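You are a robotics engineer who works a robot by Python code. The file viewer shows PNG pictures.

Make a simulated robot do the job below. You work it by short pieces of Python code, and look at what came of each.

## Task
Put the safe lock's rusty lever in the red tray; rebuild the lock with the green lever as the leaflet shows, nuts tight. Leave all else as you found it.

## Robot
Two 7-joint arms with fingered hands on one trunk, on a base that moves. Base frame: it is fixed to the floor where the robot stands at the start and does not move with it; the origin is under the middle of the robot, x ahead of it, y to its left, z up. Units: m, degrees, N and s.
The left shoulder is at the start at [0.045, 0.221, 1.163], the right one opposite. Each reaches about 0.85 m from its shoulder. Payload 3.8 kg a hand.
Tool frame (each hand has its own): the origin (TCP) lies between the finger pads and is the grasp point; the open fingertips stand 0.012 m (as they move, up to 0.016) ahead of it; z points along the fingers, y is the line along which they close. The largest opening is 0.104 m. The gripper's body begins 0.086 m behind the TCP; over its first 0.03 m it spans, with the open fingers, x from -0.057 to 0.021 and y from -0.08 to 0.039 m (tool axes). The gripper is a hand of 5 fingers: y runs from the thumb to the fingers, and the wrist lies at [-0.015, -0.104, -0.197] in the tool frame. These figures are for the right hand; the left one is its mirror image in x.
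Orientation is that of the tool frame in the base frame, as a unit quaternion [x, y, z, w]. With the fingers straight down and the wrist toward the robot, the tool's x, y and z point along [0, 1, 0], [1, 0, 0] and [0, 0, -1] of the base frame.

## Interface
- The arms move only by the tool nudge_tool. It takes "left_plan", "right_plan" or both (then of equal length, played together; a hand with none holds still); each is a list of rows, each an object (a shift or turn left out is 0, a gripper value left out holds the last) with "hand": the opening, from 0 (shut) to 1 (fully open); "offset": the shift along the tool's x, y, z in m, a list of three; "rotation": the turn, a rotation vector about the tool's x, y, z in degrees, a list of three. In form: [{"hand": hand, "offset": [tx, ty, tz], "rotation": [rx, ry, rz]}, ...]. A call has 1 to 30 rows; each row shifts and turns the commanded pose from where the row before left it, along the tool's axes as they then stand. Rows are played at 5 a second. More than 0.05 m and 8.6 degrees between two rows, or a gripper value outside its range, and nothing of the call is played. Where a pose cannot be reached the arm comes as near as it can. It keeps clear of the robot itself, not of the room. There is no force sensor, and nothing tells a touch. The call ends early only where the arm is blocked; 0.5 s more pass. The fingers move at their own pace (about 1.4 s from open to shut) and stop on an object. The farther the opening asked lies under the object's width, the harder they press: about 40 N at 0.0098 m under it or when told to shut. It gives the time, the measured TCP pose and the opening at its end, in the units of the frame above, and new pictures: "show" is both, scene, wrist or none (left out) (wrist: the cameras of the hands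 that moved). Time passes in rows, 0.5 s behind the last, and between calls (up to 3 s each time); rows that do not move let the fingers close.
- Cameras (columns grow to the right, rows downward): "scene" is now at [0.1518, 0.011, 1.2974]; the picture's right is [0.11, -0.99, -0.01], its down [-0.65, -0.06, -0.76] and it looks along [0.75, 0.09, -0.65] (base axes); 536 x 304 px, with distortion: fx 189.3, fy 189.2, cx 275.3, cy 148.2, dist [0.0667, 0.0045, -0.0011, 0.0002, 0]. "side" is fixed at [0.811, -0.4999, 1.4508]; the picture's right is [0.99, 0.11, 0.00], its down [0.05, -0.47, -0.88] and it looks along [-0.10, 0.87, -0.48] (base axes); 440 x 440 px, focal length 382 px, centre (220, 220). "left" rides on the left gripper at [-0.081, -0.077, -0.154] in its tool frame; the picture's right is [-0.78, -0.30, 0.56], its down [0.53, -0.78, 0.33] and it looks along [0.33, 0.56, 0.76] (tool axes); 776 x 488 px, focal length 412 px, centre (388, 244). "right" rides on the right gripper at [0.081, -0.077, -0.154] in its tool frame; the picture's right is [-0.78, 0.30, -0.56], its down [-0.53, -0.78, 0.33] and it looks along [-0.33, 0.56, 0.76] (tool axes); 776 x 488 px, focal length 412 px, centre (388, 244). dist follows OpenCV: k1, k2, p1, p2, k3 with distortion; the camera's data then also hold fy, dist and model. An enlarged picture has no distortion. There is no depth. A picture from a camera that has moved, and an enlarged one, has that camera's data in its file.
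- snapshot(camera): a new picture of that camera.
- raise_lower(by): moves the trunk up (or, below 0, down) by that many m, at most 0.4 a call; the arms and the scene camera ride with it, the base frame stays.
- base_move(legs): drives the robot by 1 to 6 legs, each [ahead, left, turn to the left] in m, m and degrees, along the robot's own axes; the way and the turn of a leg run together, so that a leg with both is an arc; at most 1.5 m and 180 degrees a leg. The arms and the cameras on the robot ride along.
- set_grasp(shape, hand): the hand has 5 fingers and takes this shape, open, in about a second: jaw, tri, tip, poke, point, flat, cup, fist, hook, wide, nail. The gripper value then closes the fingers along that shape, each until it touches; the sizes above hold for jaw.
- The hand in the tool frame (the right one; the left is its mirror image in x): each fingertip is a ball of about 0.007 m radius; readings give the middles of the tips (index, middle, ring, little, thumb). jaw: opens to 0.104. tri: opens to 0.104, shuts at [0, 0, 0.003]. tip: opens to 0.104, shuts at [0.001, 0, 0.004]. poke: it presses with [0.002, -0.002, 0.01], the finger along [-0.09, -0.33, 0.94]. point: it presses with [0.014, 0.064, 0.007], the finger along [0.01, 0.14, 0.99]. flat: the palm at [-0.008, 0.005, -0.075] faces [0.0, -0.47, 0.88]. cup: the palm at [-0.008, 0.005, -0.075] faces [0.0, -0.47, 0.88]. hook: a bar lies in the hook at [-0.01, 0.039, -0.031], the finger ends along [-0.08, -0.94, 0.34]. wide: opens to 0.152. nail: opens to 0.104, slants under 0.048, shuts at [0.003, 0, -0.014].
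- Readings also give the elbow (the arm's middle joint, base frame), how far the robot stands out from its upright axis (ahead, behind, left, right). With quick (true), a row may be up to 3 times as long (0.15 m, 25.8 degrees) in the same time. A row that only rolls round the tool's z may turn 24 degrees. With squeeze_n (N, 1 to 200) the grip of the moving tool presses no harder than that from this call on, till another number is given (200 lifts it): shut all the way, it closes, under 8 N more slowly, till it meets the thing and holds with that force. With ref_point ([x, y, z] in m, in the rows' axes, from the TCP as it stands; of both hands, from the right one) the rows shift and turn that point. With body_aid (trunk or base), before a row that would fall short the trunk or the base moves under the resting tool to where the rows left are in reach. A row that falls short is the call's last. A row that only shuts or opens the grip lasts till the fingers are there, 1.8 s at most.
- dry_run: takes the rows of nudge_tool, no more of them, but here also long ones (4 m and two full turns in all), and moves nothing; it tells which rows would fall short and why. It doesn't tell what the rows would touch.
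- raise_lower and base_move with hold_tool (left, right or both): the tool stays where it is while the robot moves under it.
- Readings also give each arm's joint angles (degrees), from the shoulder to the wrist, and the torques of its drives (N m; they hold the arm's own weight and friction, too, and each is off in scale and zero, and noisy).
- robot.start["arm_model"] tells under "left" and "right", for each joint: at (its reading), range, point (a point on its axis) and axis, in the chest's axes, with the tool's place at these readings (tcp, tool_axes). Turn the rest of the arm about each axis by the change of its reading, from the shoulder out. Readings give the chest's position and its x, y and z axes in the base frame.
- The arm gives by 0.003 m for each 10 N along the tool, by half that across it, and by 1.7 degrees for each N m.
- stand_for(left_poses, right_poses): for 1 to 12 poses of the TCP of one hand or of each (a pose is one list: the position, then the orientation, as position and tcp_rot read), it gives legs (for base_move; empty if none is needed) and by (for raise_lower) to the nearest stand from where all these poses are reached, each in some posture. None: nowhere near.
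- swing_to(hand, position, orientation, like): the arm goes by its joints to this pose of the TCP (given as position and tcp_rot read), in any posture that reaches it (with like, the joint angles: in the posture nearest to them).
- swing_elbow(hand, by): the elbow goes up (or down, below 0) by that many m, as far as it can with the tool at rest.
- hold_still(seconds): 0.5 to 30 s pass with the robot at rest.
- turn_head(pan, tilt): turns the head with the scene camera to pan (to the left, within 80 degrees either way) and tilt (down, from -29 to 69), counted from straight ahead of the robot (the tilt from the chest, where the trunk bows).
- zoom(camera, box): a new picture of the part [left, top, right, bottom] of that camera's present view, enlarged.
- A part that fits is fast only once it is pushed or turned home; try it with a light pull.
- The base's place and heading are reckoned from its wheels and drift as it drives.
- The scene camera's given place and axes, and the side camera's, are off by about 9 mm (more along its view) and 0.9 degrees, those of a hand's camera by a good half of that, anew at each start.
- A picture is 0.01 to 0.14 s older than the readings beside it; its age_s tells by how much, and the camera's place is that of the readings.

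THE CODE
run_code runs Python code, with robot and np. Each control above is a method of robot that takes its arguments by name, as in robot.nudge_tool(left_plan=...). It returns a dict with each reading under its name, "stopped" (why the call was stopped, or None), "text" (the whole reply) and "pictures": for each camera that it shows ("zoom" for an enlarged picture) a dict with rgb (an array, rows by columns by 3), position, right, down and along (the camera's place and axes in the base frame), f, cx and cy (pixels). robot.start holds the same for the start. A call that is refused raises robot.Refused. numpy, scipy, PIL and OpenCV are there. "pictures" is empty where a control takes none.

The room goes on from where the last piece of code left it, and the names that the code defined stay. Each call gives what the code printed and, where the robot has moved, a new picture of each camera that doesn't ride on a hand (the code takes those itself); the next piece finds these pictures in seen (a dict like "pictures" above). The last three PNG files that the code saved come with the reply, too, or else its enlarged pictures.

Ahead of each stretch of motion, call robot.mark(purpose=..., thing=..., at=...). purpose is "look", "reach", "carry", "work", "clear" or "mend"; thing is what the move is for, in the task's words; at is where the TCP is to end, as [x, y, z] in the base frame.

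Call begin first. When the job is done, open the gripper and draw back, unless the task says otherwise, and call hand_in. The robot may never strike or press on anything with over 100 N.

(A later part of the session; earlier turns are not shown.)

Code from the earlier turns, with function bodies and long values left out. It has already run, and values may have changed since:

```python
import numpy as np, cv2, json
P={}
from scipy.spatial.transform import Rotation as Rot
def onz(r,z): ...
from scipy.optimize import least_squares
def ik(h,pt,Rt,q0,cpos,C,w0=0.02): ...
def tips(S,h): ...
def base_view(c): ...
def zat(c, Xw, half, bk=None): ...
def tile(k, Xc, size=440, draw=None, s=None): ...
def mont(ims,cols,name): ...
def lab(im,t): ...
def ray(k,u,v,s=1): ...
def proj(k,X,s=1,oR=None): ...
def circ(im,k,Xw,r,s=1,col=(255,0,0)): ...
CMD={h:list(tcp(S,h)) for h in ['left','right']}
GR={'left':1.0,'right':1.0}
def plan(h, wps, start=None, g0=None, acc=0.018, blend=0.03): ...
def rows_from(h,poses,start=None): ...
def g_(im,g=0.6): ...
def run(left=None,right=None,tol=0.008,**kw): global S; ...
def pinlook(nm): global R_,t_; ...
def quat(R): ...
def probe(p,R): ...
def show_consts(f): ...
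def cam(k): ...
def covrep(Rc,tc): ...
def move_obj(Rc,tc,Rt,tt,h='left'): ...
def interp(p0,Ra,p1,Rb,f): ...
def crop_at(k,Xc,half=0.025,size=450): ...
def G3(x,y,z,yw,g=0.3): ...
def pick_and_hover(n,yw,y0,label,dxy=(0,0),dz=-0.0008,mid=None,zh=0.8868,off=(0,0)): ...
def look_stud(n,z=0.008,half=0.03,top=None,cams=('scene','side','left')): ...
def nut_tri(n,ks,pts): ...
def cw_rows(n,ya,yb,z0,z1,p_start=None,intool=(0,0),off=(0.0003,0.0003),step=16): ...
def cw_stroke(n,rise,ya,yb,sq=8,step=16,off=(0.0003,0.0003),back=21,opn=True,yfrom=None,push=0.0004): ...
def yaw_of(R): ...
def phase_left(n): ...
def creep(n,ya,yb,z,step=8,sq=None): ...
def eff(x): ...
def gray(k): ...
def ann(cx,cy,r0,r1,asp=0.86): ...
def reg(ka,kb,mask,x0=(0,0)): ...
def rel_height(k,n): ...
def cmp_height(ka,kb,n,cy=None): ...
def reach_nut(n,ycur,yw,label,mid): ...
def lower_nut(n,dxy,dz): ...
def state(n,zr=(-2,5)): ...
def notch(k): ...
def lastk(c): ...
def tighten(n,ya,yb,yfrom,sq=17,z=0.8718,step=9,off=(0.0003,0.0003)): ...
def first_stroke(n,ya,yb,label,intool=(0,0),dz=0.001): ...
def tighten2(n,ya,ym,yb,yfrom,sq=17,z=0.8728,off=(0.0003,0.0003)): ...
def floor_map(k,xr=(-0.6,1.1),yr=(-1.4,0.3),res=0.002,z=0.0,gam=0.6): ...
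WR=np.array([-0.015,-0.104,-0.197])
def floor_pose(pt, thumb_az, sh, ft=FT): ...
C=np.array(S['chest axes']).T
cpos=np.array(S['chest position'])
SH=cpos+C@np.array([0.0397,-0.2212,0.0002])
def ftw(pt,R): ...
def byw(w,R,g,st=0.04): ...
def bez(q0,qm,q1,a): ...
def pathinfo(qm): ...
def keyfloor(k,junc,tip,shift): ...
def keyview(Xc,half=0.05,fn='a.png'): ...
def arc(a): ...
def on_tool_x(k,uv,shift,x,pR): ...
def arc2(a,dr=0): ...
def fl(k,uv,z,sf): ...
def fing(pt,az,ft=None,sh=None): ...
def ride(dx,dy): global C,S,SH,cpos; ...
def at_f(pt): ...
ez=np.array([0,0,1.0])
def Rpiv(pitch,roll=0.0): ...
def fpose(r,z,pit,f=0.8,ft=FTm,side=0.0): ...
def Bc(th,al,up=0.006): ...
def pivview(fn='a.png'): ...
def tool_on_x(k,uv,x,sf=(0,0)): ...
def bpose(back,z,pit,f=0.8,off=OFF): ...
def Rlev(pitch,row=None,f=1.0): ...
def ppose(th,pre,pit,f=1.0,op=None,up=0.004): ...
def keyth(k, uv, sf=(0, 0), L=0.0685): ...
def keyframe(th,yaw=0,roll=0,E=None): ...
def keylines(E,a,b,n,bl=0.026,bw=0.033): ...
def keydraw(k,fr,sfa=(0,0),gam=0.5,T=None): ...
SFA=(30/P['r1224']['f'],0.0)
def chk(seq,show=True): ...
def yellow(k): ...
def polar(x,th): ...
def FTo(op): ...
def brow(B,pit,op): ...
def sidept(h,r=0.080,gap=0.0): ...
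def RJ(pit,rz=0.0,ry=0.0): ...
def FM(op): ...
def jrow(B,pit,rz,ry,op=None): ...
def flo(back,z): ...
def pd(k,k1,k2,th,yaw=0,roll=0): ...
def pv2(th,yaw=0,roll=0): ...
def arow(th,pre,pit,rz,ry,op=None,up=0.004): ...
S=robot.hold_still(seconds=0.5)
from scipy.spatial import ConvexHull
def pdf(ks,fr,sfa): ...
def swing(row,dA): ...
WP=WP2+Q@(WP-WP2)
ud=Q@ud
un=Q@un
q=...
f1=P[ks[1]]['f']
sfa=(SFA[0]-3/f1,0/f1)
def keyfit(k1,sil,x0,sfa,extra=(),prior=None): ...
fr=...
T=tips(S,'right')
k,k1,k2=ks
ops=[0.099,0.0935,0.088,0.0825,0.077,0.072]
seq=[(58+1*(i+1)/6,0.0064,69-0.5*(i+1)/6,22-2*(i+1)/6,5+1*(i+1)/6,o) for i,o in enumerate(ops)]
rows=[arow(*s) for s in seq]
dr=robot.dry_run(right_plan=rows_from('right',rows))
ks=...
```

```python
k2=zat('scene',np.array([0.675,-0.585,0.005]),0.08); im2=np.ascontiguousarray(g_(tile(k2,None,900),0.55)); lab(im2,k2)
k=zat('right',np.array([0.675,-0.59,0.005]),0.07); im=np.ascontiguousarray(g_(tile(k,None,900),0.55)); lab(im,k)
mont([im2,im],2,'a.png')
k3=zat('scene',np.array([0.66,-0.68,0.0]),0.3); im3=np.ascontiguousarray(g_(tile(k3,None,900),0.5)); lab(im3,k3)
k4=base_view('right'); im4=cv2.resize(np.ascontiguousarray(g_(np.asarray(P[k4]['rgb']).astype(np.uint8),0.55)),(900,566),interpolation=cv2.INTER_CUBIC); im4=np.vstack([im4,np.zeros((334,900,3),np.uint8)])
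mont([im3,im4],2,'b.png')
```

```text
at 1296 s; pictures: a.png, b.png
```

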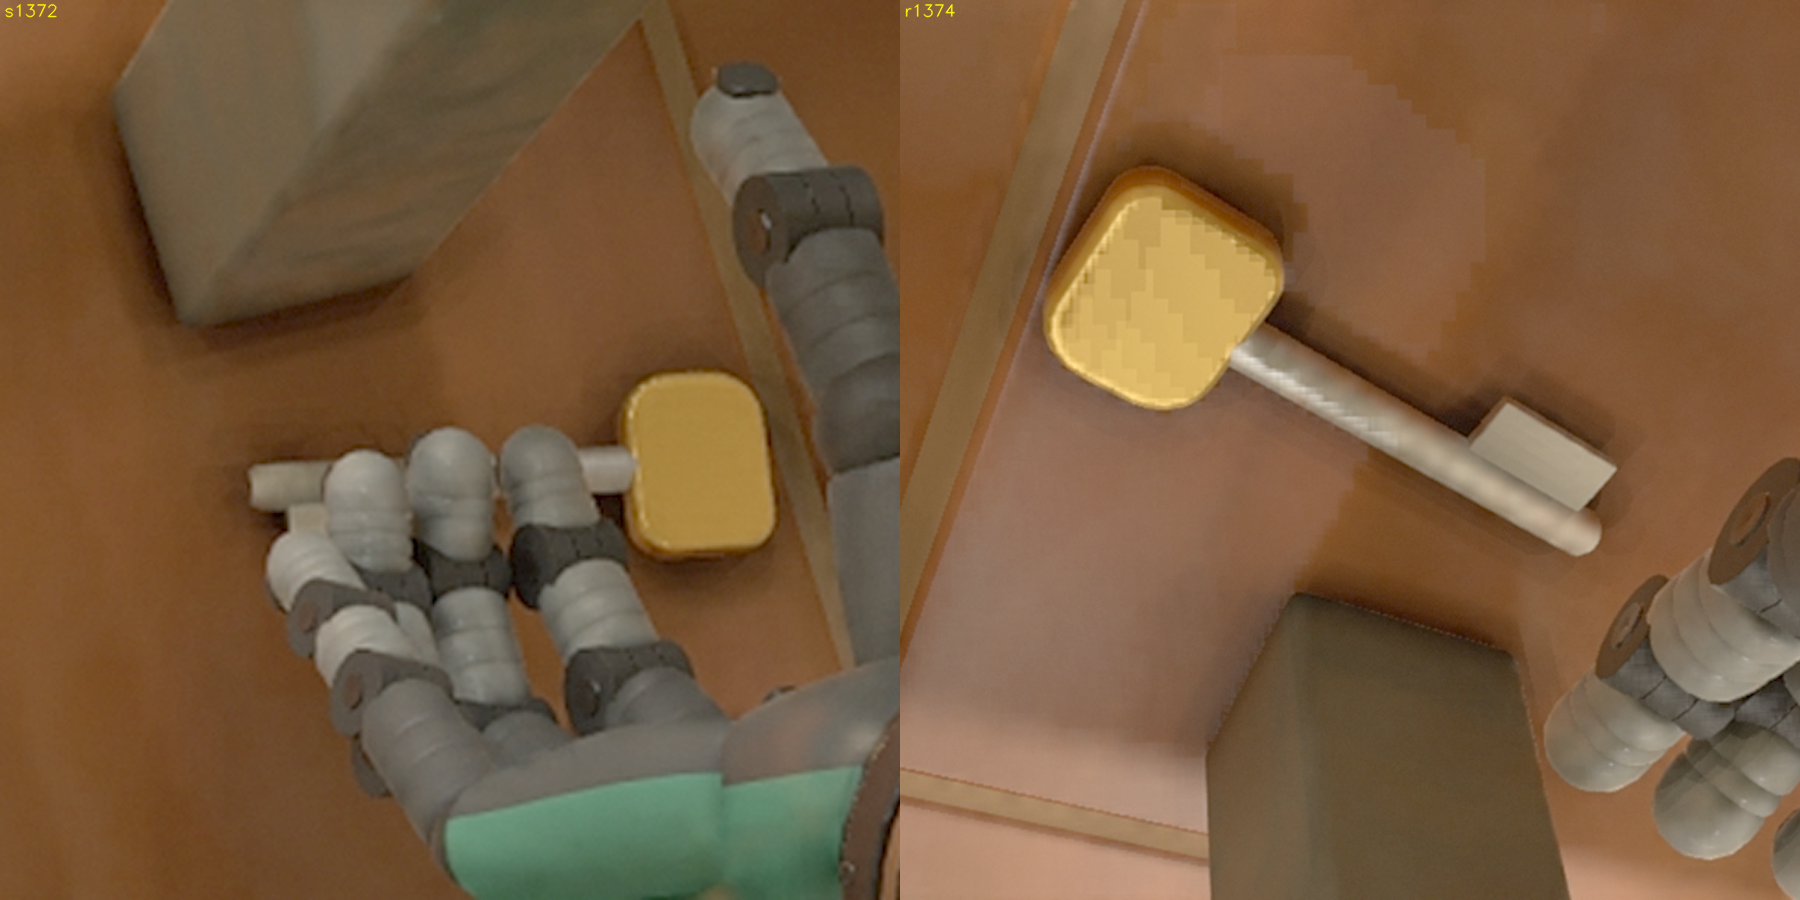

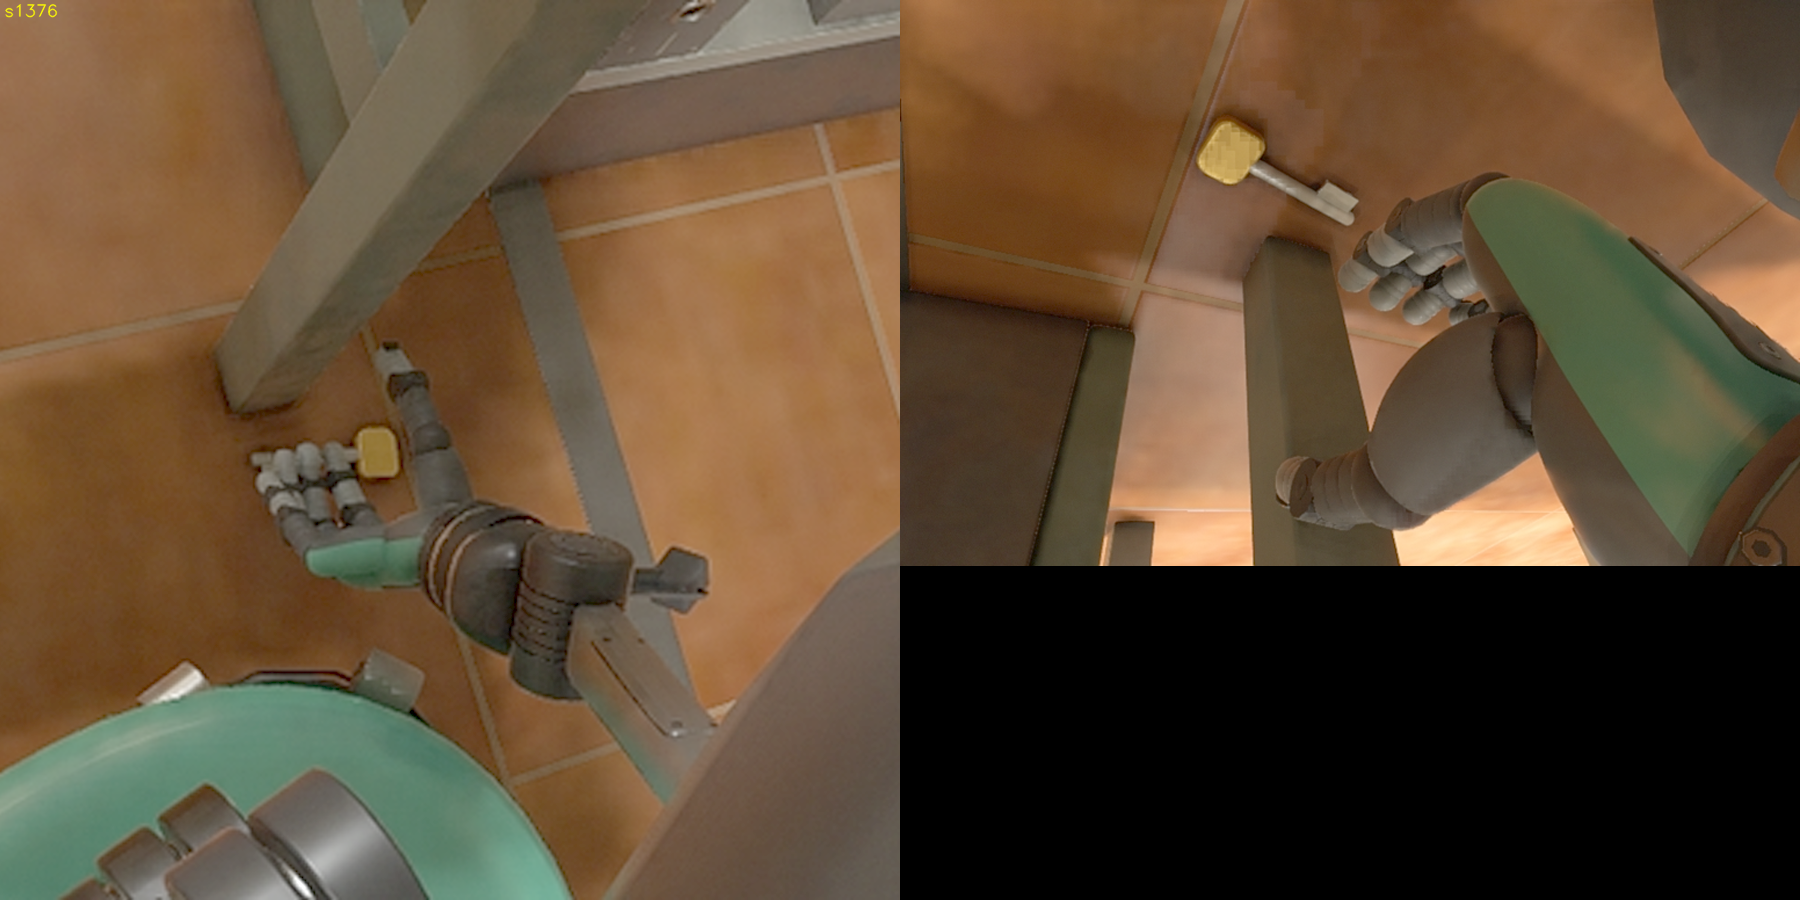

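```python
a2,b2,d2=keyfloor('s1372',(632,468),(250,487),(0,0)); f_=P['r1374']['f']; a,b,d=keyfloor('r1374',(350,340),(695,541),(0.0095*f_,0.002*f_))
az=10; ud=np.array([np.cos(np.radians(az)),np.sin(np.radians(az)),0]); un=np.array([-ud[1],ud[0],0])
pH=np.array([0.645,-0.595,0.135]); RH=RJ(58,12,0)
robot.mark(purpose='mend',thing='key on the floor',at=[float(x) for x in pH])
run(right=plan('right',[(pH,RH,None,0.02)]))
S=robot.set_grasp(shape='cup',hand='right'); GR['right']=1.0
def tipsinfo():
    t=np.array(S['right_fingertips']); print(S['right_shape'],S['right_gripper_width'],t.tolist(),'spacing',np.round(np.linalg.norm(np.diff(t[:4],axis=0),axis=1),4),'L',np.round(np.linalg.norm(t-WR,axis=1),4))
tipsinfo()
S=robot.hold_still(seconds=0.5); tipsinfo()
k4=base_view('right'); im4=cv2.resize(np.ascontiguousarray(g_(np.asarray(P[k4]['rgb']).astype(np.uint8),0.55)),(900,566),interpolation=cv2.INTER_CUBIC); im4=np.vstack([im4,np.zeros((334,900,3),np.uint8)])
k3=zat('scene',tips(S,'right')[1]+ez*0.03,0.11); im3=np.ascontiguousarray(g_(tile(k3,None,900),0.5)); lab(im3,k3)
mont([im3,im4],2,'b.png')
```

```text
junction [ 0.6655 -0.6165  0.004 ] tip [ 0.6751 -0.5478  0.004 ] len 0.0693 az 82.0
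junction [ 0.665  -0.6139  0.004 ] tip [ 0.6753 -0.5469  0.004 ] len 0.0677 az 81.2
right t=1297.8 cmd=[ 0.645 -0.595  0.135] err_mm=[ 1.8  1.8 -1. ] err_deg=[-0.24  0.05  0.3 ] w=0.0698 q=[-4.4, 17.0, -1.3, 64.4, 67.8, -11.9, 146.8] tq=[-2.72, 3.84, 3.33, 3.48, -0.12, 0.22, 0.1] stopped=None
cup 0.0573 [[0.0187, 0.0982, -0.0267], [-0.009, 0.1083, -0.0204], [-0.037, 0.0994, -0.0261], [-0.0618, 0.0737, -0.0337], [0.0558, 0.0367, -0.0317]] spacing [0.0301 0.0299 0.0365] L [0.2665 0.2762 0.2666 0.2458 0.2283]
cup 0.0598 [[0.0185, 0.0983, -0.0282], [-0.0091, 0.1098, -0.0248], [-0.0377, 0.0972, -0.0238], [-0.0638, 0.0756, -0.0386], [0.0527, 0.0407, -0.035]] spacing [0.0301 0.0313 0.037 ] L [0.2656 0.2746 0.2664 0.2444 0.2275]
at 1299 s; pictures: scene, side, b.png
```

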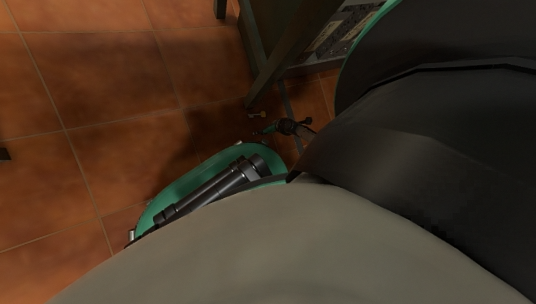

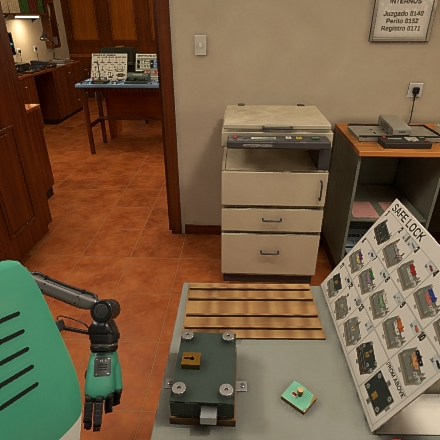

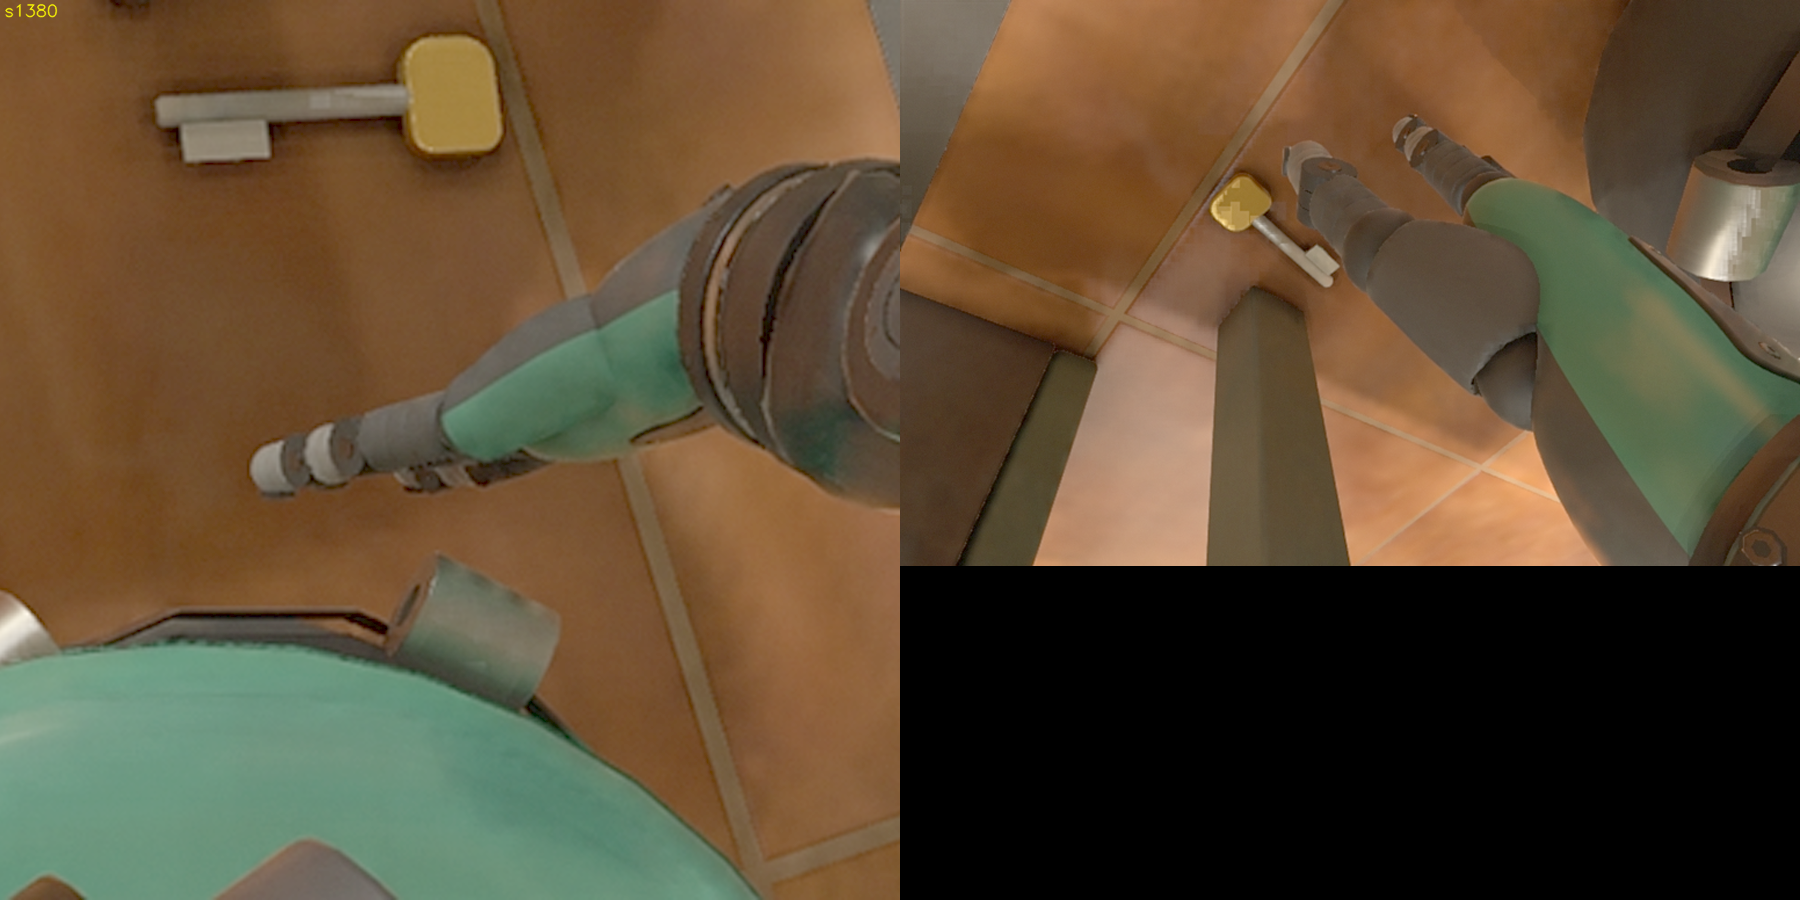

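```python
CUP={1.0:np.array(S['right_fingertips'])}
p0,R0_=CMD['right']
for g in (0.8,0.6,0.4):
    run(right=[(p0,R0_,g)]); tipsinfo(); CUP[g]=np.array(S['right_fingertips'])
k4=base_view('right'); im4=cv2.resize(np.ascontiguousarray(g_(np.asarray(P[k4]['rgb']).astype(np.uint8),0.55)),(900,566),interpolation=cv2.INTER_CUBIC); im4=np.vstack([im4,np.zeros((334,900,3),np.uint8)])
k3=zat('scene',tips(S,'right')[1]+ez*0.03,0.11); im3=np.ascontiguousarray(g_(tile(k3,None,900),0.5)); lab(im3,k3)
mont([im3,im4],2,'b.png')
```

```text
right t=1300.3 cmd=[ 0.645 -0.595  0.135] err_mm=[ 1.7  1.7 -1. ] err_deg=[-0.09 -0.01  0.19] w=0.0492 q=[-4.4, 17.0, -1.3, 64.4, 68.0, -11.9, 146.6] tq=[-2.37, 4.42, 3.08, 3.21, -0.09, 0.2, 0.1] stopped=None
cup 0.0492 [[0.0177, 0.094, -0.0215], [-0.0087, 0.1031, -0.0159], [-0.0371, 0.0954, -0.021], [-0.0627, 0.0721, -0.0334], [0.0539, 0.0414, -0.0349]] spacing [0.0285 0.0299 0.0368] L [0.2666 0.2752 0.2669 0.2451 0.2284]
right t=1301.2 cmd=[ 0.645 -0.595  0.135] err_mm=[ 1.7  1.7 -1.1] err_deg=[-0.23 -0.    0.11] w=0.0378 q=[-4.4, 17.0, -1.3, 64.4, 68.0, -11.9, 146.6] tq=[-2.27, 4.49, 3.05, 3.48, -0.02, 0.23, 0.11] stopped=None
cup 0.0378 [[0.0181, 0.0883, -0.0172], [-0.009, 0.098, -0.0101], [-0.0358, 0.0883, -0.0162], [-0.062, 0.069, -0.0282], [0.0539, 0.0414, -0.0349]] spacing [0.0296 0.0291 0.0347] L [0.2653 0.2753 0.2648 0.2462 0.2284]
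right t=1302.3 cmd=[ 0.645 -0.595  0.135] err_mm=[ 1.7  1.7 -1.1] err_deg=[-0.23 -0.    0.11] w=0.0223 q=[-4.4, 17.0, -1.3, 64.4, 68.0, -11.9, 146.6] tq=[-2.67, 4.73, 3.05, 3.37, -0.01, 0.29, 0.08] stopped=None
cup 0.0223 [[0.016, 0.0784, -0.0102], [-0.0089, 0.0888, -0.0033], [-0.0359, 0.0809, -0.0092], [-0.0599, 0.0613, -0.0237], [0.0527, 0.041, -0.0348]] spacing [0.0279 0.0287 0.0342] L [0.2629 0.2734 0.2644 0.2437 0.2279]
at 1302 s; pictures: scene, side, b.png
```

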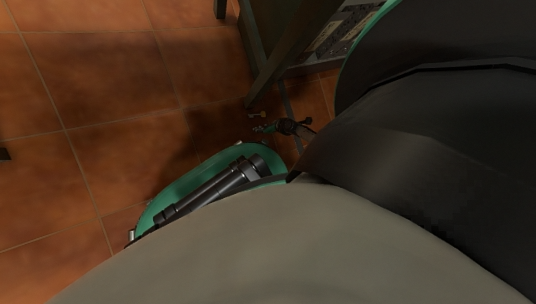

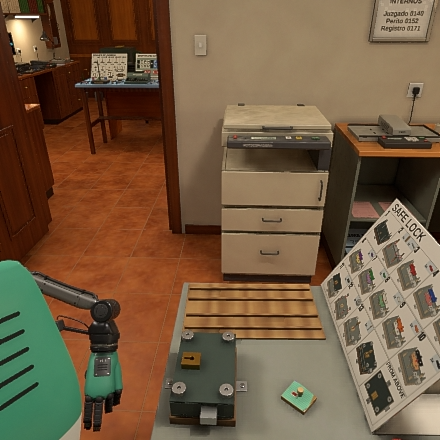

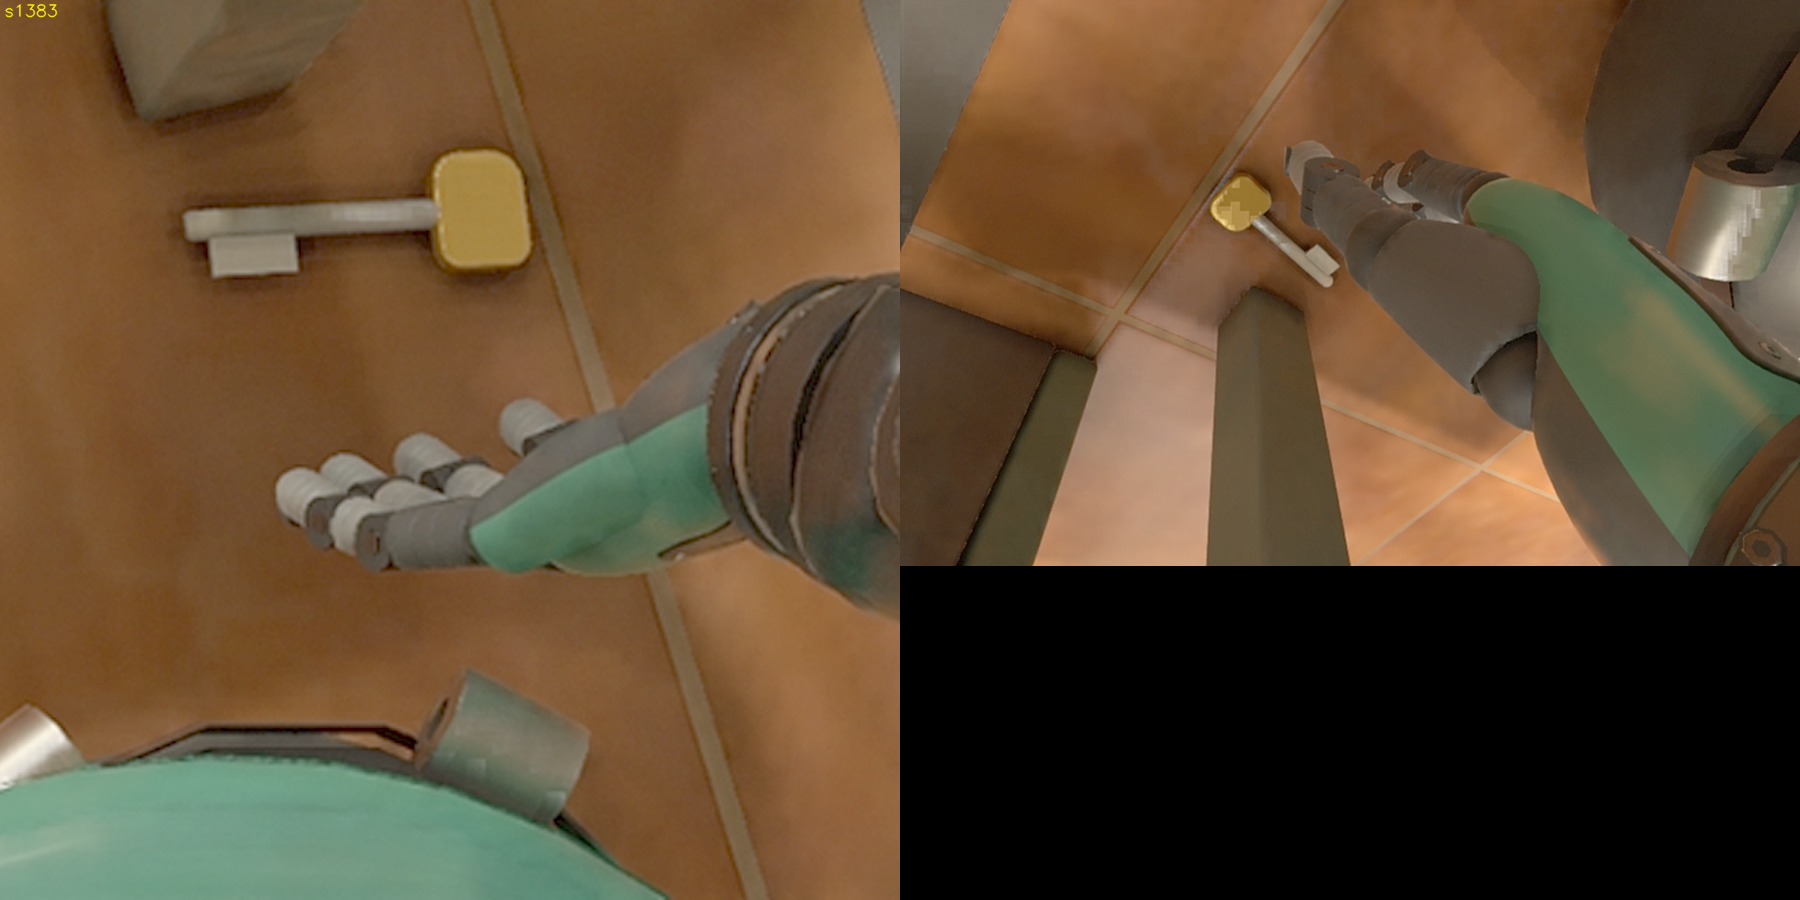

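```python
for g in (0.2,0.02):
    run(right=[(p0,R0_,g)]); tipsinfo(); CUP[g]=np.array(S['right_fingertips'])
for p in (30,35,40,45):
    dn=np.array([0,np.sin(np.radians(p)),np.cos(np.radians(p))])
    print(p,{g:np.round((CUP[g][:3]-WR)@dn,4).tolist() for g in CUP},'jaw',np.round((np.array([[0.006,0.0585,0.003],[-0.011,0.059,0.004],[-0.0273,0.06,0]])-WR)@dn,4))
```

```text
right t=1303.2 cmd=[ 0.645 -0.595  0.135] err_mm=[ 1.7  1.7 -1.1] err_deg=[-0.23 -0.    0.11] w=0.0133 q=[-4.4, 17.0, -1.3, 64.4, 68.0, -11.9, 146.6] tq=[-2.2, 4.29, 3.22, 3.35, -0.03, 0.29, 0.1] stopped=None
cup 0.0133 [[0.0143, 0.0697, -0.0038], [-0.0092, 0.0768, 0.0031], [-0.034, 0.0703, -0.0032], [-0.0584, 0.0518, -0.0189], [0.0542, 0.0402, -0.0352]] spacing [0.0255 0.0264 0.0344] L [0.2615 0.2697 0.2613 0.2406 0.2275]
right t=1304.3 cmd=[ 0.645 -0.595  0.135] err_mm=[ 1.7  1.7 -1.1] err_deg=[-0.09 -0.01  0.19] w=0.0006 q=[-4.4, 17.0, -1.3, 64.4, 68.0, -11.9, 146.6] tq=[-2.53, 4.43, 2.93, 3.41, 0.01, 0.28, 0.05] stopped=None
cup 0.0006 [[0.0137, 0.0563, 0.0001], [-0.0088, 0.063, 0.0072], [-0.0325, 0.0561, 0.0013], [-0.0544, 0.0403, -0.0161], [0.0522, 0.0407, -0.0352]] spacing [0.0245 0.0254 0.0321] L [0.2557 0.2639 0.2555 0.2347 0.2272]
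30 {1.0: [0.2473, 0.256, 0.2506], 0.8: [0.251, 0.2604, 0.2521], 0.6: [0.2519, 0.2629, 0.2527], 0.4: [0.253, 0.2641, 0.2551], 0.2: [0.2542, 0.2637, 0.255], 0.02: [0.2508, 0.2603, 0.2518]} jaw [0.2545 0.2556 0.2526]
35 {1.0: [0.2543, 0.2637, 0.2573], 0.8: [0.2573, 0.2671, 0.2585], 0.6: [0.2576, 0.269, 0.2584], 0.4: [0.2576, 0.2693, 0.2599], 0.2: [0.2579, 0.2676, 0.2587], 0.02: [0.2534, 0.2631, 0.2543]} jaw [0.257  0.2581 0.2554]
40 {1.0: [0.2593, 0.2693, 0.262], 0.8: [0.2617, 0.2719, 0.263], 0.6: [0.2613, 0.273, 0.2621], 0.4: [0.2603, 0.2723, 0.2627], 0.2: [0.2597, 0.2695, 0.2605], 0.02: [0.254, 0.2638, 0.2548]} jaw [0.2577 0.2587 0.2563]
45 {1.0: [0.2624, 0.2729, 0.2647], 0.8: [0.2641, 0.2745, 0.2654], 0.6: [0.2631, 0.275, 0.2638], 0.4: [0.2611, 0.2733, 0.2635], 0.2: [0.2594, 0.2693, 0.2603], 0.02: [0.2527, 0.2625, 0.2534]} jaw [0.2563 0.2574 0.2553]
at 1304 s; pictures: scene, side
```

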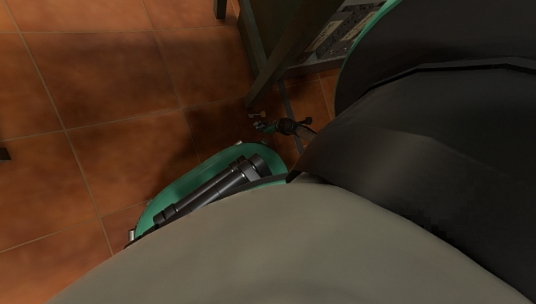

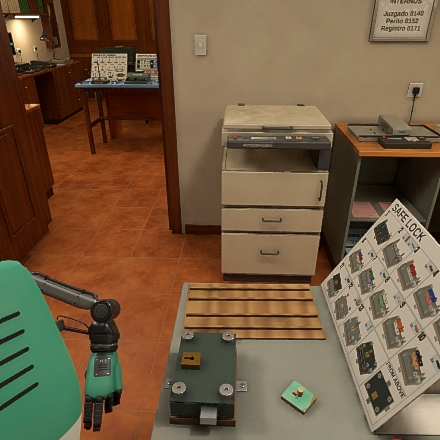

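```python
for uv in ((470,672),(590,745),(412,765),(35,705),(72,755),(270,725)):
    print(uv,[np.round(onz(ray('s1383',*uv),z),3) for z in (0.05,0.1,0.15)])
print(SH)
def Raz(az,pit,rz=0.0,ry=0.0):
    u=np.array([np.cos(np.radians(az)),np.sin(np.radians(az)),0]); a=np.radians(pit); z=u*np.sin(a)-ez*np.cos(a); y=-u*np.cos(a)-ez*np.sin(a); x=np.cross(y,z)
    return np.array([x,y,z]).T@Rot.from_rotvec(np.radians([0,ry,rz])).as_matrix()
def tryp(B,az,pit,rz,ry,ft,tipsT=None,dsh=np.zeros(3),q0=None):
    R=Raz(az,pit,rz,ry); p=np.array(B)-R@ft
    q,e=ik('right',p-dsh,R,np.array(S['right_joint angles'],float) if q0 is None else q0,cpos,C)
    print(np.round(B,3),az,pit,np.round(q),round(e,2),'reach',round(np.linalg.norm(p+R@WR-SH-dsh),4),'wrist',np.round(p+R@WR,3))
    if tipsT is not None: print('    ',np.round(tipsT@R.T+p,3).tolist())
    return p,R,q
t6=CUP[0.6]
for az_,pit,rz in ((0,58,-4),(-10,60,-2),(5,58,-6)):
    tryp([0.686,-0.631,0.0088],az_,pit,rz,0,t6[1],t6)
    tryp([0.686,-0.631,0.0088],az_,pit,0,0,t6[1],None,np.array([0,-0.04,0]))
```

```text
(470, 672) [array([ 0.541, -0.579,  0.05 ]), array([ 0.539, -0.564,  0.1  ]), array([ 0.537, -0.549,  0.15 ])]
(590, 745) [array([ 0.515, -0.606,  0.05 ]), array([ 0.515, -0.589,  0.1  ]), array([ 0.515, -0.572,  0.15 ])]
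(412, 765) [array([ 0.522, -0.558,  0.05 ]), array([ 0.521, -0.544,  0.1  ]), array([ 0.52, -0.53,  0.15])]
(35, 705) [array([ 0.559, -0.469,  0.05 ]), array([ 0.556, -0.46 ,  0.1  ]), array([ 0.553, -0.451,  0.15 ])]
(72, 755) [array([ 0.545, -0.475,  0.05 ]), array([ 0.543, -0.465,  0.1  ]), array([ 0.54 , -0.456,  0.15 ])]
(270, 725) [array([ 0.54 , -0.525,  0.05 ]), array([ 0.538, -0.513,  0.1  ]), array([ 0.537, -0.5  ,  0.15 ])]
[ 0.4943 -0.4996  0.8705]
[ 0.686 -0.631  0.009] 0 58 [ 26.  16.  -6.  25.  67.  -3. 141.] 0.06 reach 0.6185 wrist [ 0.634 -0.611  0.278]
     [[0.686, -0.657, 0.022], [0.686, -0.631, 0.009], [0.685, -0.604, 0.019], [0.684, -0.576, 0.04], [0.697, -0.69, 0.074]]
[ 0.686 -0.631  0.009] 0 58 [ 24.  10.   7.  31.  48.  -7. 149.] 0.04 reach 0.6137 wrist [ 0.635 -0.625  0.279]
[ 0.686 -0.631  0.009] -10 60 [ 25.  12.  10.  26.  57.  -3. 146.] 0.04 reach 0.618 wrist [ 0.628 -0.608  0.277]
     [[0.681, -0.657, 0.022], [0.686, -0.631, 0.009], [0.69, -0.604, 0.019], [0.693, -0.577, 0.041], [0.683, -0.692, 0.072]]
[ 0.686 -0.631  0.009] -10 60 [ 25.   3.  27.  32.  36.  -7. 150.] 0.06 reach 0.6126 wrist [ 0.627 -0.615  0.277]
[ 0.686 -0.631  0.009] 5 58 [ 26.  18. -14.  26.  68.  -1. 141.] 0.11 reach 0.6181 wrist [ 0.631 -0.609  0.278]
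     [[0.689, -0.657, 0.023], [0.686, -0.631, 0.009], [0.682, -0.604, 0.018], [0.678, -0.576, 0.038], [0.703, -0.686, 0.075]]
[ 0.686 -0.631  0.009] 5 58 [ 24.  14.  -4.  31.  62.  -6. 142.] 0.02 reach 0.6143 wrist [ 0.634 -0.63   0.279]
at 1304 s; pictures: none, as the robot has not moved
```

```python
FS=np.array([-0.0025,0.059,0.0035])
q0=np.array([22,7,15,27,48,-20,135.])
for B in ([0.612,-0.588,0.0075],[0.612,-0.575,0.0075]):
  for az_ in (-25,-12,0):
    for pit in (36,42):
        tryp(B,az_,pit,5,0,FS,None,q0=q0)
print()
for az_,pit,rz in ((0,54,-4),(0,52,-5),(-8,55,-2),(0,64,-4)):
    tryp([0.686,-0.631,0.0088],az_,pit,rz,0,t6[1],None)
```

```text
[ 0.612 -0.588  0.008] -25 36 [ 35.   9.  38.  11.  23. -21. 170.] 2.71 reach 0.6259 wrist [ 0.624 -0.596  0.266]
[ 0.612 -0.588  0.008] -25 42 [ 35.  10.  23.   4.  54. -10. 153.] 2.55 reach 0.6195 wrist [ 0.6   -0.584  0.266]
[ 0.612 -0.588  0.008] -12 36 [ 34.  10.  26.  11.  30. -21. 162.] 2.55 reach 0.6258 wrist [ 0.626 -0.593  0.266]
[ 0.612 -0.588  0.008] -12 42 [ 26.   7.  22.  23.  34. -18. 163.] 0.03 reach 0.6198 wrist [ 0.599 -0.587  0.266]
[ 0.612 -0.588  0.008] 0 36 [ 34.  11.  14.  11.  38. -21. 154.] 2.25 reach 0.6255 wrist [ 0.626 -0.59   0.266]
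[ 0.612 -0.588  0.008] 0 42 [ 26.   8.  17.  22.  40. -18. 150.] 0.02 reach 0.6202 wrist [ 0.599 -0.59   0.266]
[ 0.612 -0.575  0.008] -25 36 [ 36.   7.  47.  10.  13. -21. 170.] 0.89 reach 0.624 wrist [ 0.624 -0.583  0.266]
[ 0.612 -0.575  0.008] -25 42 [ 36.   9.  21.   4.  51.  -9. 158.] 4.19 reach 0.6179 wrist [ 0.6   -0.571  0.266]
[ 0.612 -0.575  0.008] -12 36 [ 34.   9.  23.  11.  30. -21. 165.] 0.77 reach 0.624 wrist [ 0.626 -0.58   0.266]
[ 0.612 -0.575  0.008] -12 42 [ 25.   5.  24.  26.  28. -19. 167.] 0.04 reach 0.6181 wrist [ 0.599 -0.574  0.266]
[ 0.612 -0.575  0.008] 0 36 [ 34.  10.  11.  11.  37. -20. 157.] 0.54 reach 0.6237 wrist [ 0.626 -0.577  0.266]
[ 0.612 -0.575  0.008] 0 42 [ 25.   6.  18.  25.  34. -19. 155.] 0.03 reach 0.6185 wrist [ 0.599 -0.577  0.266]

[ 0.686 -0.631  0.009] 0 54 [ 29.  15.  -1.  22.  50.  -8. 152.] 0.03 reach 0.6202 wrist [ 0.653 -0.611  0.281]
[ 0.686 -0.631  0.009] 0 52 [ 32.  15.  -1.  20.  43. -10. 158.] 0.04 reach 0.6214 wrist [ 0.662 -0.607  0.282]
[ 0.686 -0.631  0.009] -8 55 [ 29.  14.   7.  22.  45.  -8. 159.] 0.05 reach 0.6201 wrist [ 0.651 -0.613  0.281]
[ 0.686 -0.631  0.009] 0 64 [ 26.  20. -30.  24.  61.  10. 170.] 0.16 reach 0.6194 wrist [ 0.606 -0.611  0.271]
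at 1304 s; pictures: none, as the robot has not moved
```

```python
TIP=np.array([0.6752,-0.5474,0.0]); 
def uh(h): return np.array([np.cos(np.radians(h)),np.sin(np.radians(h)),0])
def P1(h,off,z): return TIP-0.080*uh(h)+off*uh(h-90)+ez*z
FC=CUP[0.6][1]; OF2=np.array([-0.0005,0.0,0.0007])
def cw(B,az,pit,rz,step,g=None): 
    R=Raz(az,pit,rz,0); return (np.array(B)-R@FC+OF2,R,g,step)
wps=[cw(P1(81.5,0.027,0.032),0,56,-3,0.02,0.6*0.104),cw(P1(81.5,0.0285,0.0092),0,56.5,-3.5,0.006),cw(P1(81.5,0.0237,0.0092),0,56,-3.5,0.006)]
for h,pit,rz in ((70,55,-3),(58,53,-2),(46,51,-1),(34,49,0)): wps.append(cw(P1(h,0.0234,0.0092),0,pit,rz,0.008))
rows=plan('right',wps,blend=0.002); print(len(rows))
q=np.array(S['right_joint angles'],float)
for p,R,g in rows[::2]:
    q,e=ik('right',p,R,q,cpos,C); print(np.round(p+R@FC,3),round(g,2),np.round(q),round(e,2),round(np.linalg.norm(p+R@WR-SH),4),np.round(p+R@CUP[0.6][3],3))
dr=robot.dry_run(right_plan=rows_from('right',rows)); print(dr['text'][:500])
```

```text
19
[ 0.597 -0.584  0.057] 0.1 [ -2.  15.   2.  63.  61. -14. 150.] 0.01 0.5609 [ 0.595 -0.536  0.098]
[ 0.632 -0.601  0.047] 0.29 [  4.  12.   8.  58.  47. -17. 156.] 0.01 0.5721 [ 0.63  -0.551  0.085]
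[ 0.667 -0.619  0.038] 0.48 [ 12.  11.  12.  51.  36. -18. 160.] 0.01 0.5866 [ 0.666 -0.566  0.073]
[ 0.69  -0.631  0.03 ] 0.6 [ 19.  11.  14.  42.  30. -16. 161.] 0.0 0.6 [ 0.689 -0.576  0.062]
[ 0.691 -0.631  0.018] 0.6 [ 23.  13.   9.  34.  39. -11. 156.] 0.02 0.6112 [ 0.69  -0.576  0.05 ]
[ 0.687 -0.63   0.01 ] 0.6 [ 27.  15.   1.  25.  54.  -7. 147.] 0.07 0.6184 [ 0.687 -0.576  0.041]
[ 0.671 -0.631  0.01 ] 0.6 [ 24.  14.   5.  29.  47.  -9. 151.] 0.02 0.6153 [ 0.671 -0.576  0.042]
[ 0.653 -0.628  0.01 ] 0.6 [ 21.  13.   7.  32.  42. -12. 155.] 0.01 0.6123 [ 0.655 -0.574  0.042]
[ 0.637 -0.621  0.01 ] 0.6 [ 19.  12.   9.  35.  38. -15. 158.] 0.01 0.6094 [ 0.64  -0.568  0.043]
[ 0.621 -0.612  0.01 ] 0.6 [ 18.  10.  11.  37.  34. -18. 162.] 0.01 0.6067 [ 0.627 -0.559  0.044]
every row is in reach
right fingertips at the last pose, as now bent (base frame): [[0.657, -0.634, 0.033], [0.658, -0.611, 0.024], [0.658, -0.587, 0.033], [0.655, -0.565, 0.056], [0.641, -0.674, 0.068]]
at 1304 s; pictures: scene, side
```

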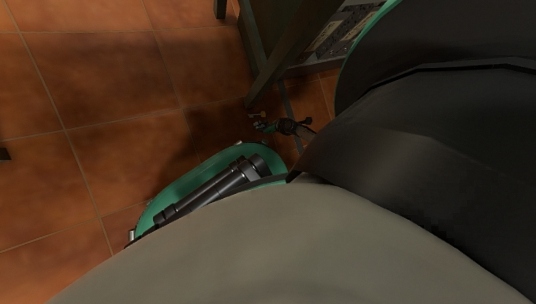

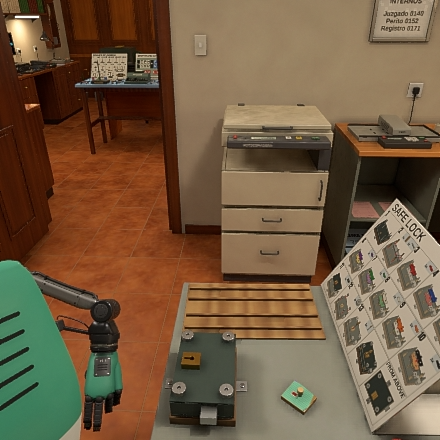

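```python
rows=[(p,R,0.6) for p,R,g in rows]
robot.mark(purpose='mend',thing='key on the floor',at=[float(x) for x in rows[-1][0]])
run(right=rows,tol=0.015); tipsinfo()
def kv(Xc,half=0.08):
    T=tips(S,'right'); print(np.round(T[:3],4).tolist())
    k2=zat('scene',Xc,half); im2=np.ascontiguousarray(g_(tile(k2,None,900),0.55)); lab(im2,k2)
    k=zat('right',Xc,half); im=np.ascontiguousarray(g_(tile(k,None,900),0.55)); lab(im,k)
    for i in (0,1,2): circ(im,k,T[i],0.007,1,(0,255,255)); circ(im2,k2,T[i],0.007,1,(0,255,255))
    mont([im2,im],2,'a.png'); return k2,k
kk=kv(np.array([0.635,-0.575,0.005]))
```

```text
right t=1308.6 cmd=[ 0.6934 -0.6205  0.0772] err_mm=[ 1.3 -0.8 -1. ] err_deg=[-0.29  0.15  0.05] w=0.0368 q=[18.7, 8.9, 15.0, 37.2, 32.1, -18.3, 158.5] tq=[0.71, 4.4, 2.66, 3.36, -0.18, 0.14, 0.11] stopped=None
cup 0.0368 [[0.0183, 0.0883, -0.0169], [-0.009, 0.0973, -0.0097], [-0.0369, 0.0888, -0.0154], [-0.0629, 0.0677, -0.029], [0.0522, 0.0407, -0.0352]] spacing [0.0296 0.0297 0.0361] L [0.2656 0.275  0.2658 0.2449 0.2272]
[[0.6239, -0.6399, 0.0209], [0.6234, -0.6127, 0.0093], [0.6246, -0.5847, 0.0193]]
at 1309 s; pictures: scene, side, a.png
```

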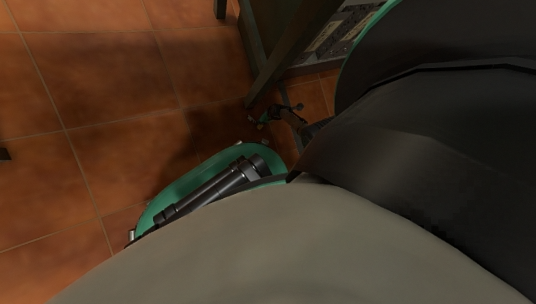

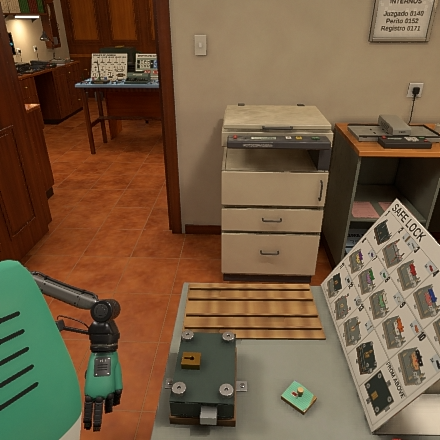

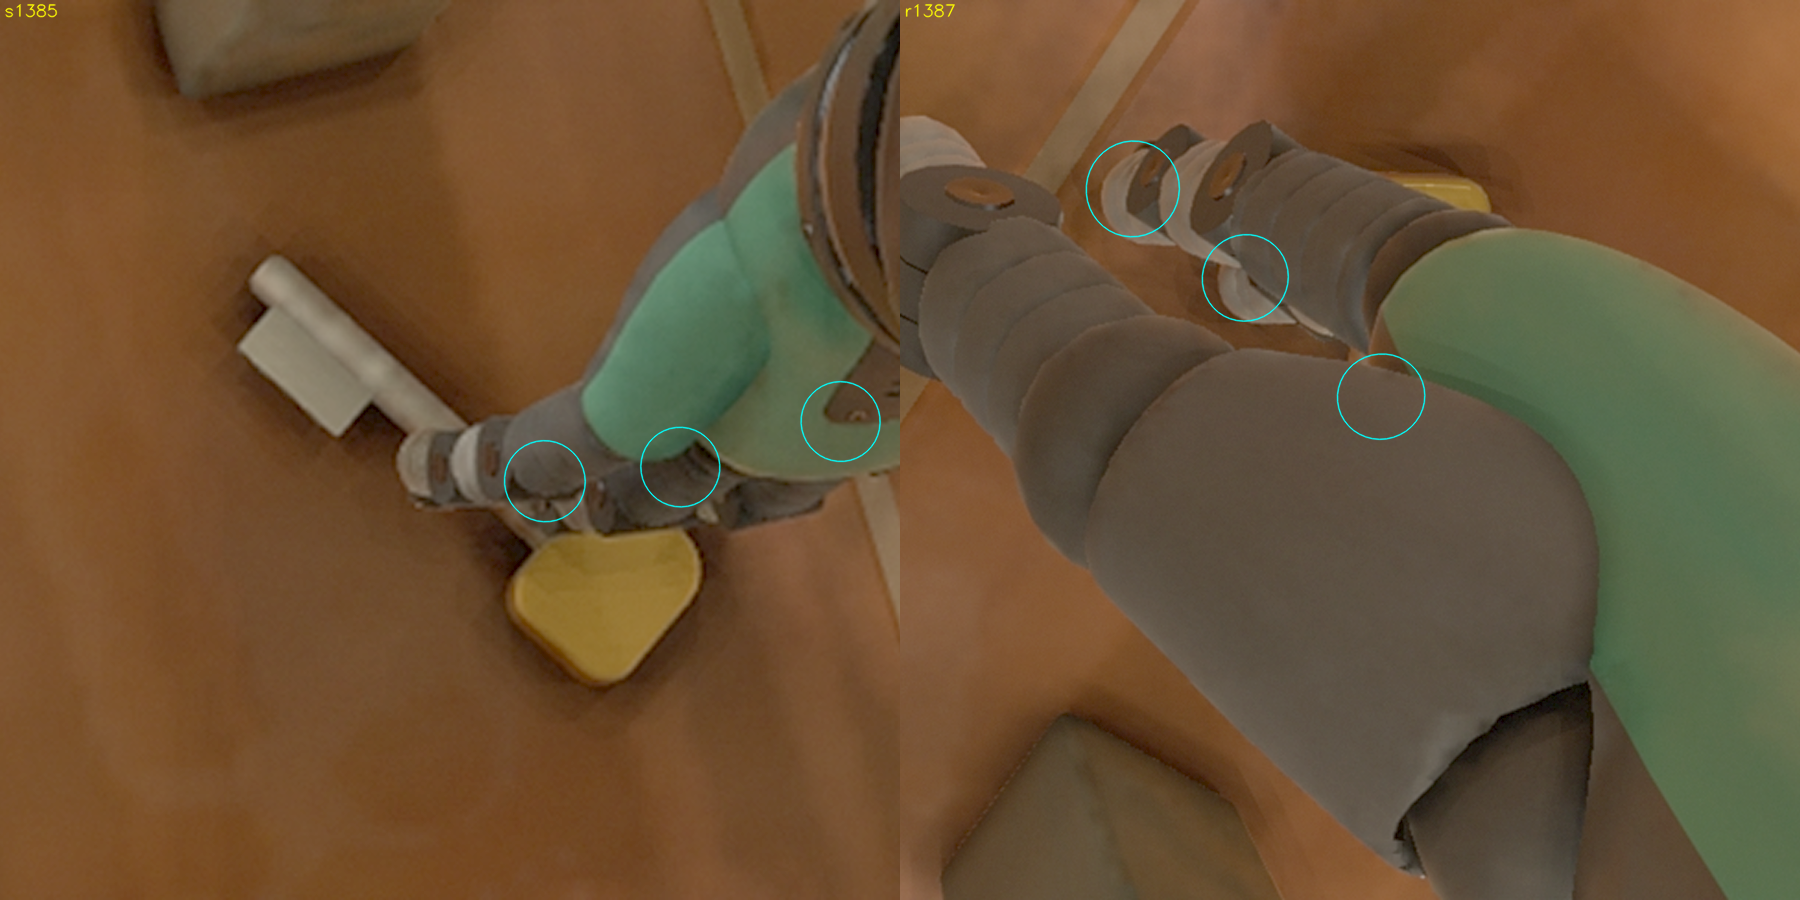

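```python
a2,b2,d2=keyfloor('s1385',(553,526),(259,268),(0,0)); print(fl('s1385',(190,98),0,(0,0)), 'bow centre',fl('s1385',(603,585),0.007,(0,0)))
hh=np.degrees(np.arctan2(d2[1],d2[0])); J=b2-d2*0.0688; J[2]=0; print(J,hh)
def P2(h,off,z,r=0.026): return J+r*uh(h)+off*uh(h-90)+ez*z
m=tips(S,'right')[1]
wps=[cw(m+uh(hh-90)*0.002+uh(hh)*0.018+ez*0.002,0,50,0,0.012),cw(P2(hh,0.016,0.0105),0,50,0,0.01),cw(P2(hh,0.0102,0.0092),0,50,0,0.007)]
hs=np.linspace(hh,173,9)[1:]
for h in hs: wps.append(cw(P2(h,0.0102,0.0092),0,50-4*(h-hh)/(173-hh),0,0.007))
rows=plan('right',wps,blend=0.002); print(len(rows))
q=np.array(S['right_joint angles'],float)
for p,R,g in rows[::2]:
    q,e=ik('right',p,R,q,cpos,C); print(np.round(p+R@FC,3),round(g,2),np.round(q),round(e,2),round(np.linalg.norm(p+R@WR-SH),4),np.round(p+R@CUP[0.6][3],3))
dr=robot.dry_run(right_plan=rows_from('right',rows)); print(dr['text'][:500])
```

```text
junction [ 0.6184 -0.5888  0.004 ] tip [ 0.673  -0.5489  0.004 ] len 0.0676 az 36.2
[ 0.705  -0.5456  0.    ] bow centre [ 0.6061 -0.5941  0.007 ]
[ 0.6175 -0.5895  0.    ] 36.17808884327794
14
[ 0.632 -0.607  0.011] 0.6 [ 19.   9.  15.  38.  31. -18. 159.] 0.0 0.6063 [ 0.637 -0.554  0.045]
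[ 0.645 -0.592  0.011] 0.6 [ 21.   7.  16.  38.  26. -19. 162.] 0.01 0.6062 [ 0.65  -0.539  0.045]
[ 0.643 -0.579  0.01 ] 0.6 [ 21.   5.  18.  38.  22. -19. 164.] 0.0 0.6057 [ 0.648 -0.526  0.044]
[ 0.635 -0.568  0.01 ] 0.6 [ 20.   4.  19.  40.  18. -20. 167.] 0.0 0.6035 [ 0.64  -0.515  0.044]
[ 0.622 -0.562  0.01 ] 0.6 [ 19.   2.  19.  42.  15. -21. 168.] 0.0 0.601 [ 0.628 -0.509  0.044]
[ 0.608 -0.563  0.01 ] 0.6 [ 18.   2.  19.  43.  15. -21. 168.] 0.0 0.5991 [ 0.615 -0.51   0.043]
[ 0.597 -0.571  0.01 ] 0.6 [ 16.   2.  19.  43.  17. -22. 167.] 0.0 0.5985 [ 0.603 -0.518  0.043]
every row is in reach
right fingertips at the last pose, as now bent (base frame): [[0.596, -0.603, 0.02], [0.594, -0.576, 0.01], [0.596, -0.548, 0.019], [0.601, -0.523, 0.044], [0.615, -0.638, 0.067]]
at 1309 s; pictures: scene, side
```

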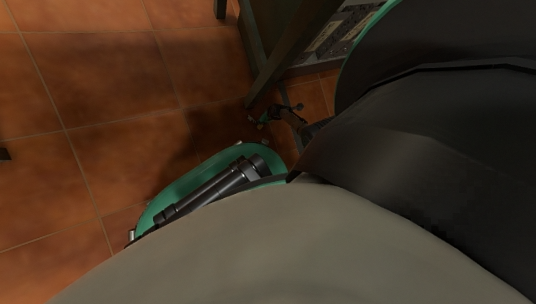

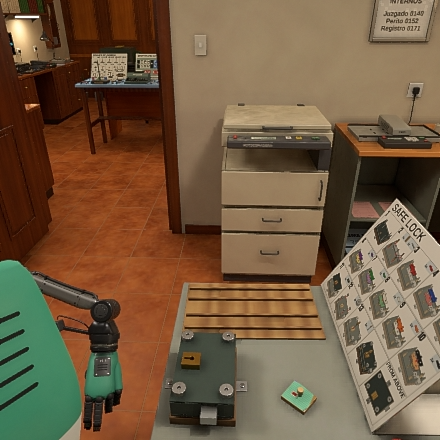

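```python
robot.mark(purpose='mend',thing='key on the floor',at=[float(x) for x in rows[-1][0]])
run(right=rows,tol=0.015); tipsinfo()
kk=kv(np.array([0.60,-0.585,0.005]))
```

```text
right t=1311.7 cmd=[ 0.6678 -0.5852  0.0734] err_mm=[-0.5  1.  -0.4] err_deg=[0.09 0.05 0.21] w=0.0368 q=[16.8, 0.7, 24.0, 43.3, 17.6, -22.8, 161.6] tq=[0.48, 2.14, 1.97, 3.3, -0.3, -0.04, 0.1] stopped=None
cup 0.0368 [[0.0183, 0.0883, -0.0169], [-0.009, 0.0973, -0.0097], [-0.0369, 0.0888, -0.0154], [-0.0629, 0.0677, -0.029], [0.0522, 0.0407, -0.0352]] spacing [0.0296 0.0297 0.0361] L [0.2656 0.275  0.2658 0.2449 0.2272]
[[0.5938, -0.6027, 0.0213], [0.5926, -0.5754, 0.0098], [0.5944, -0.5475, 0.0199]]
at 1312 s; pictures: scene, side, a.png
```

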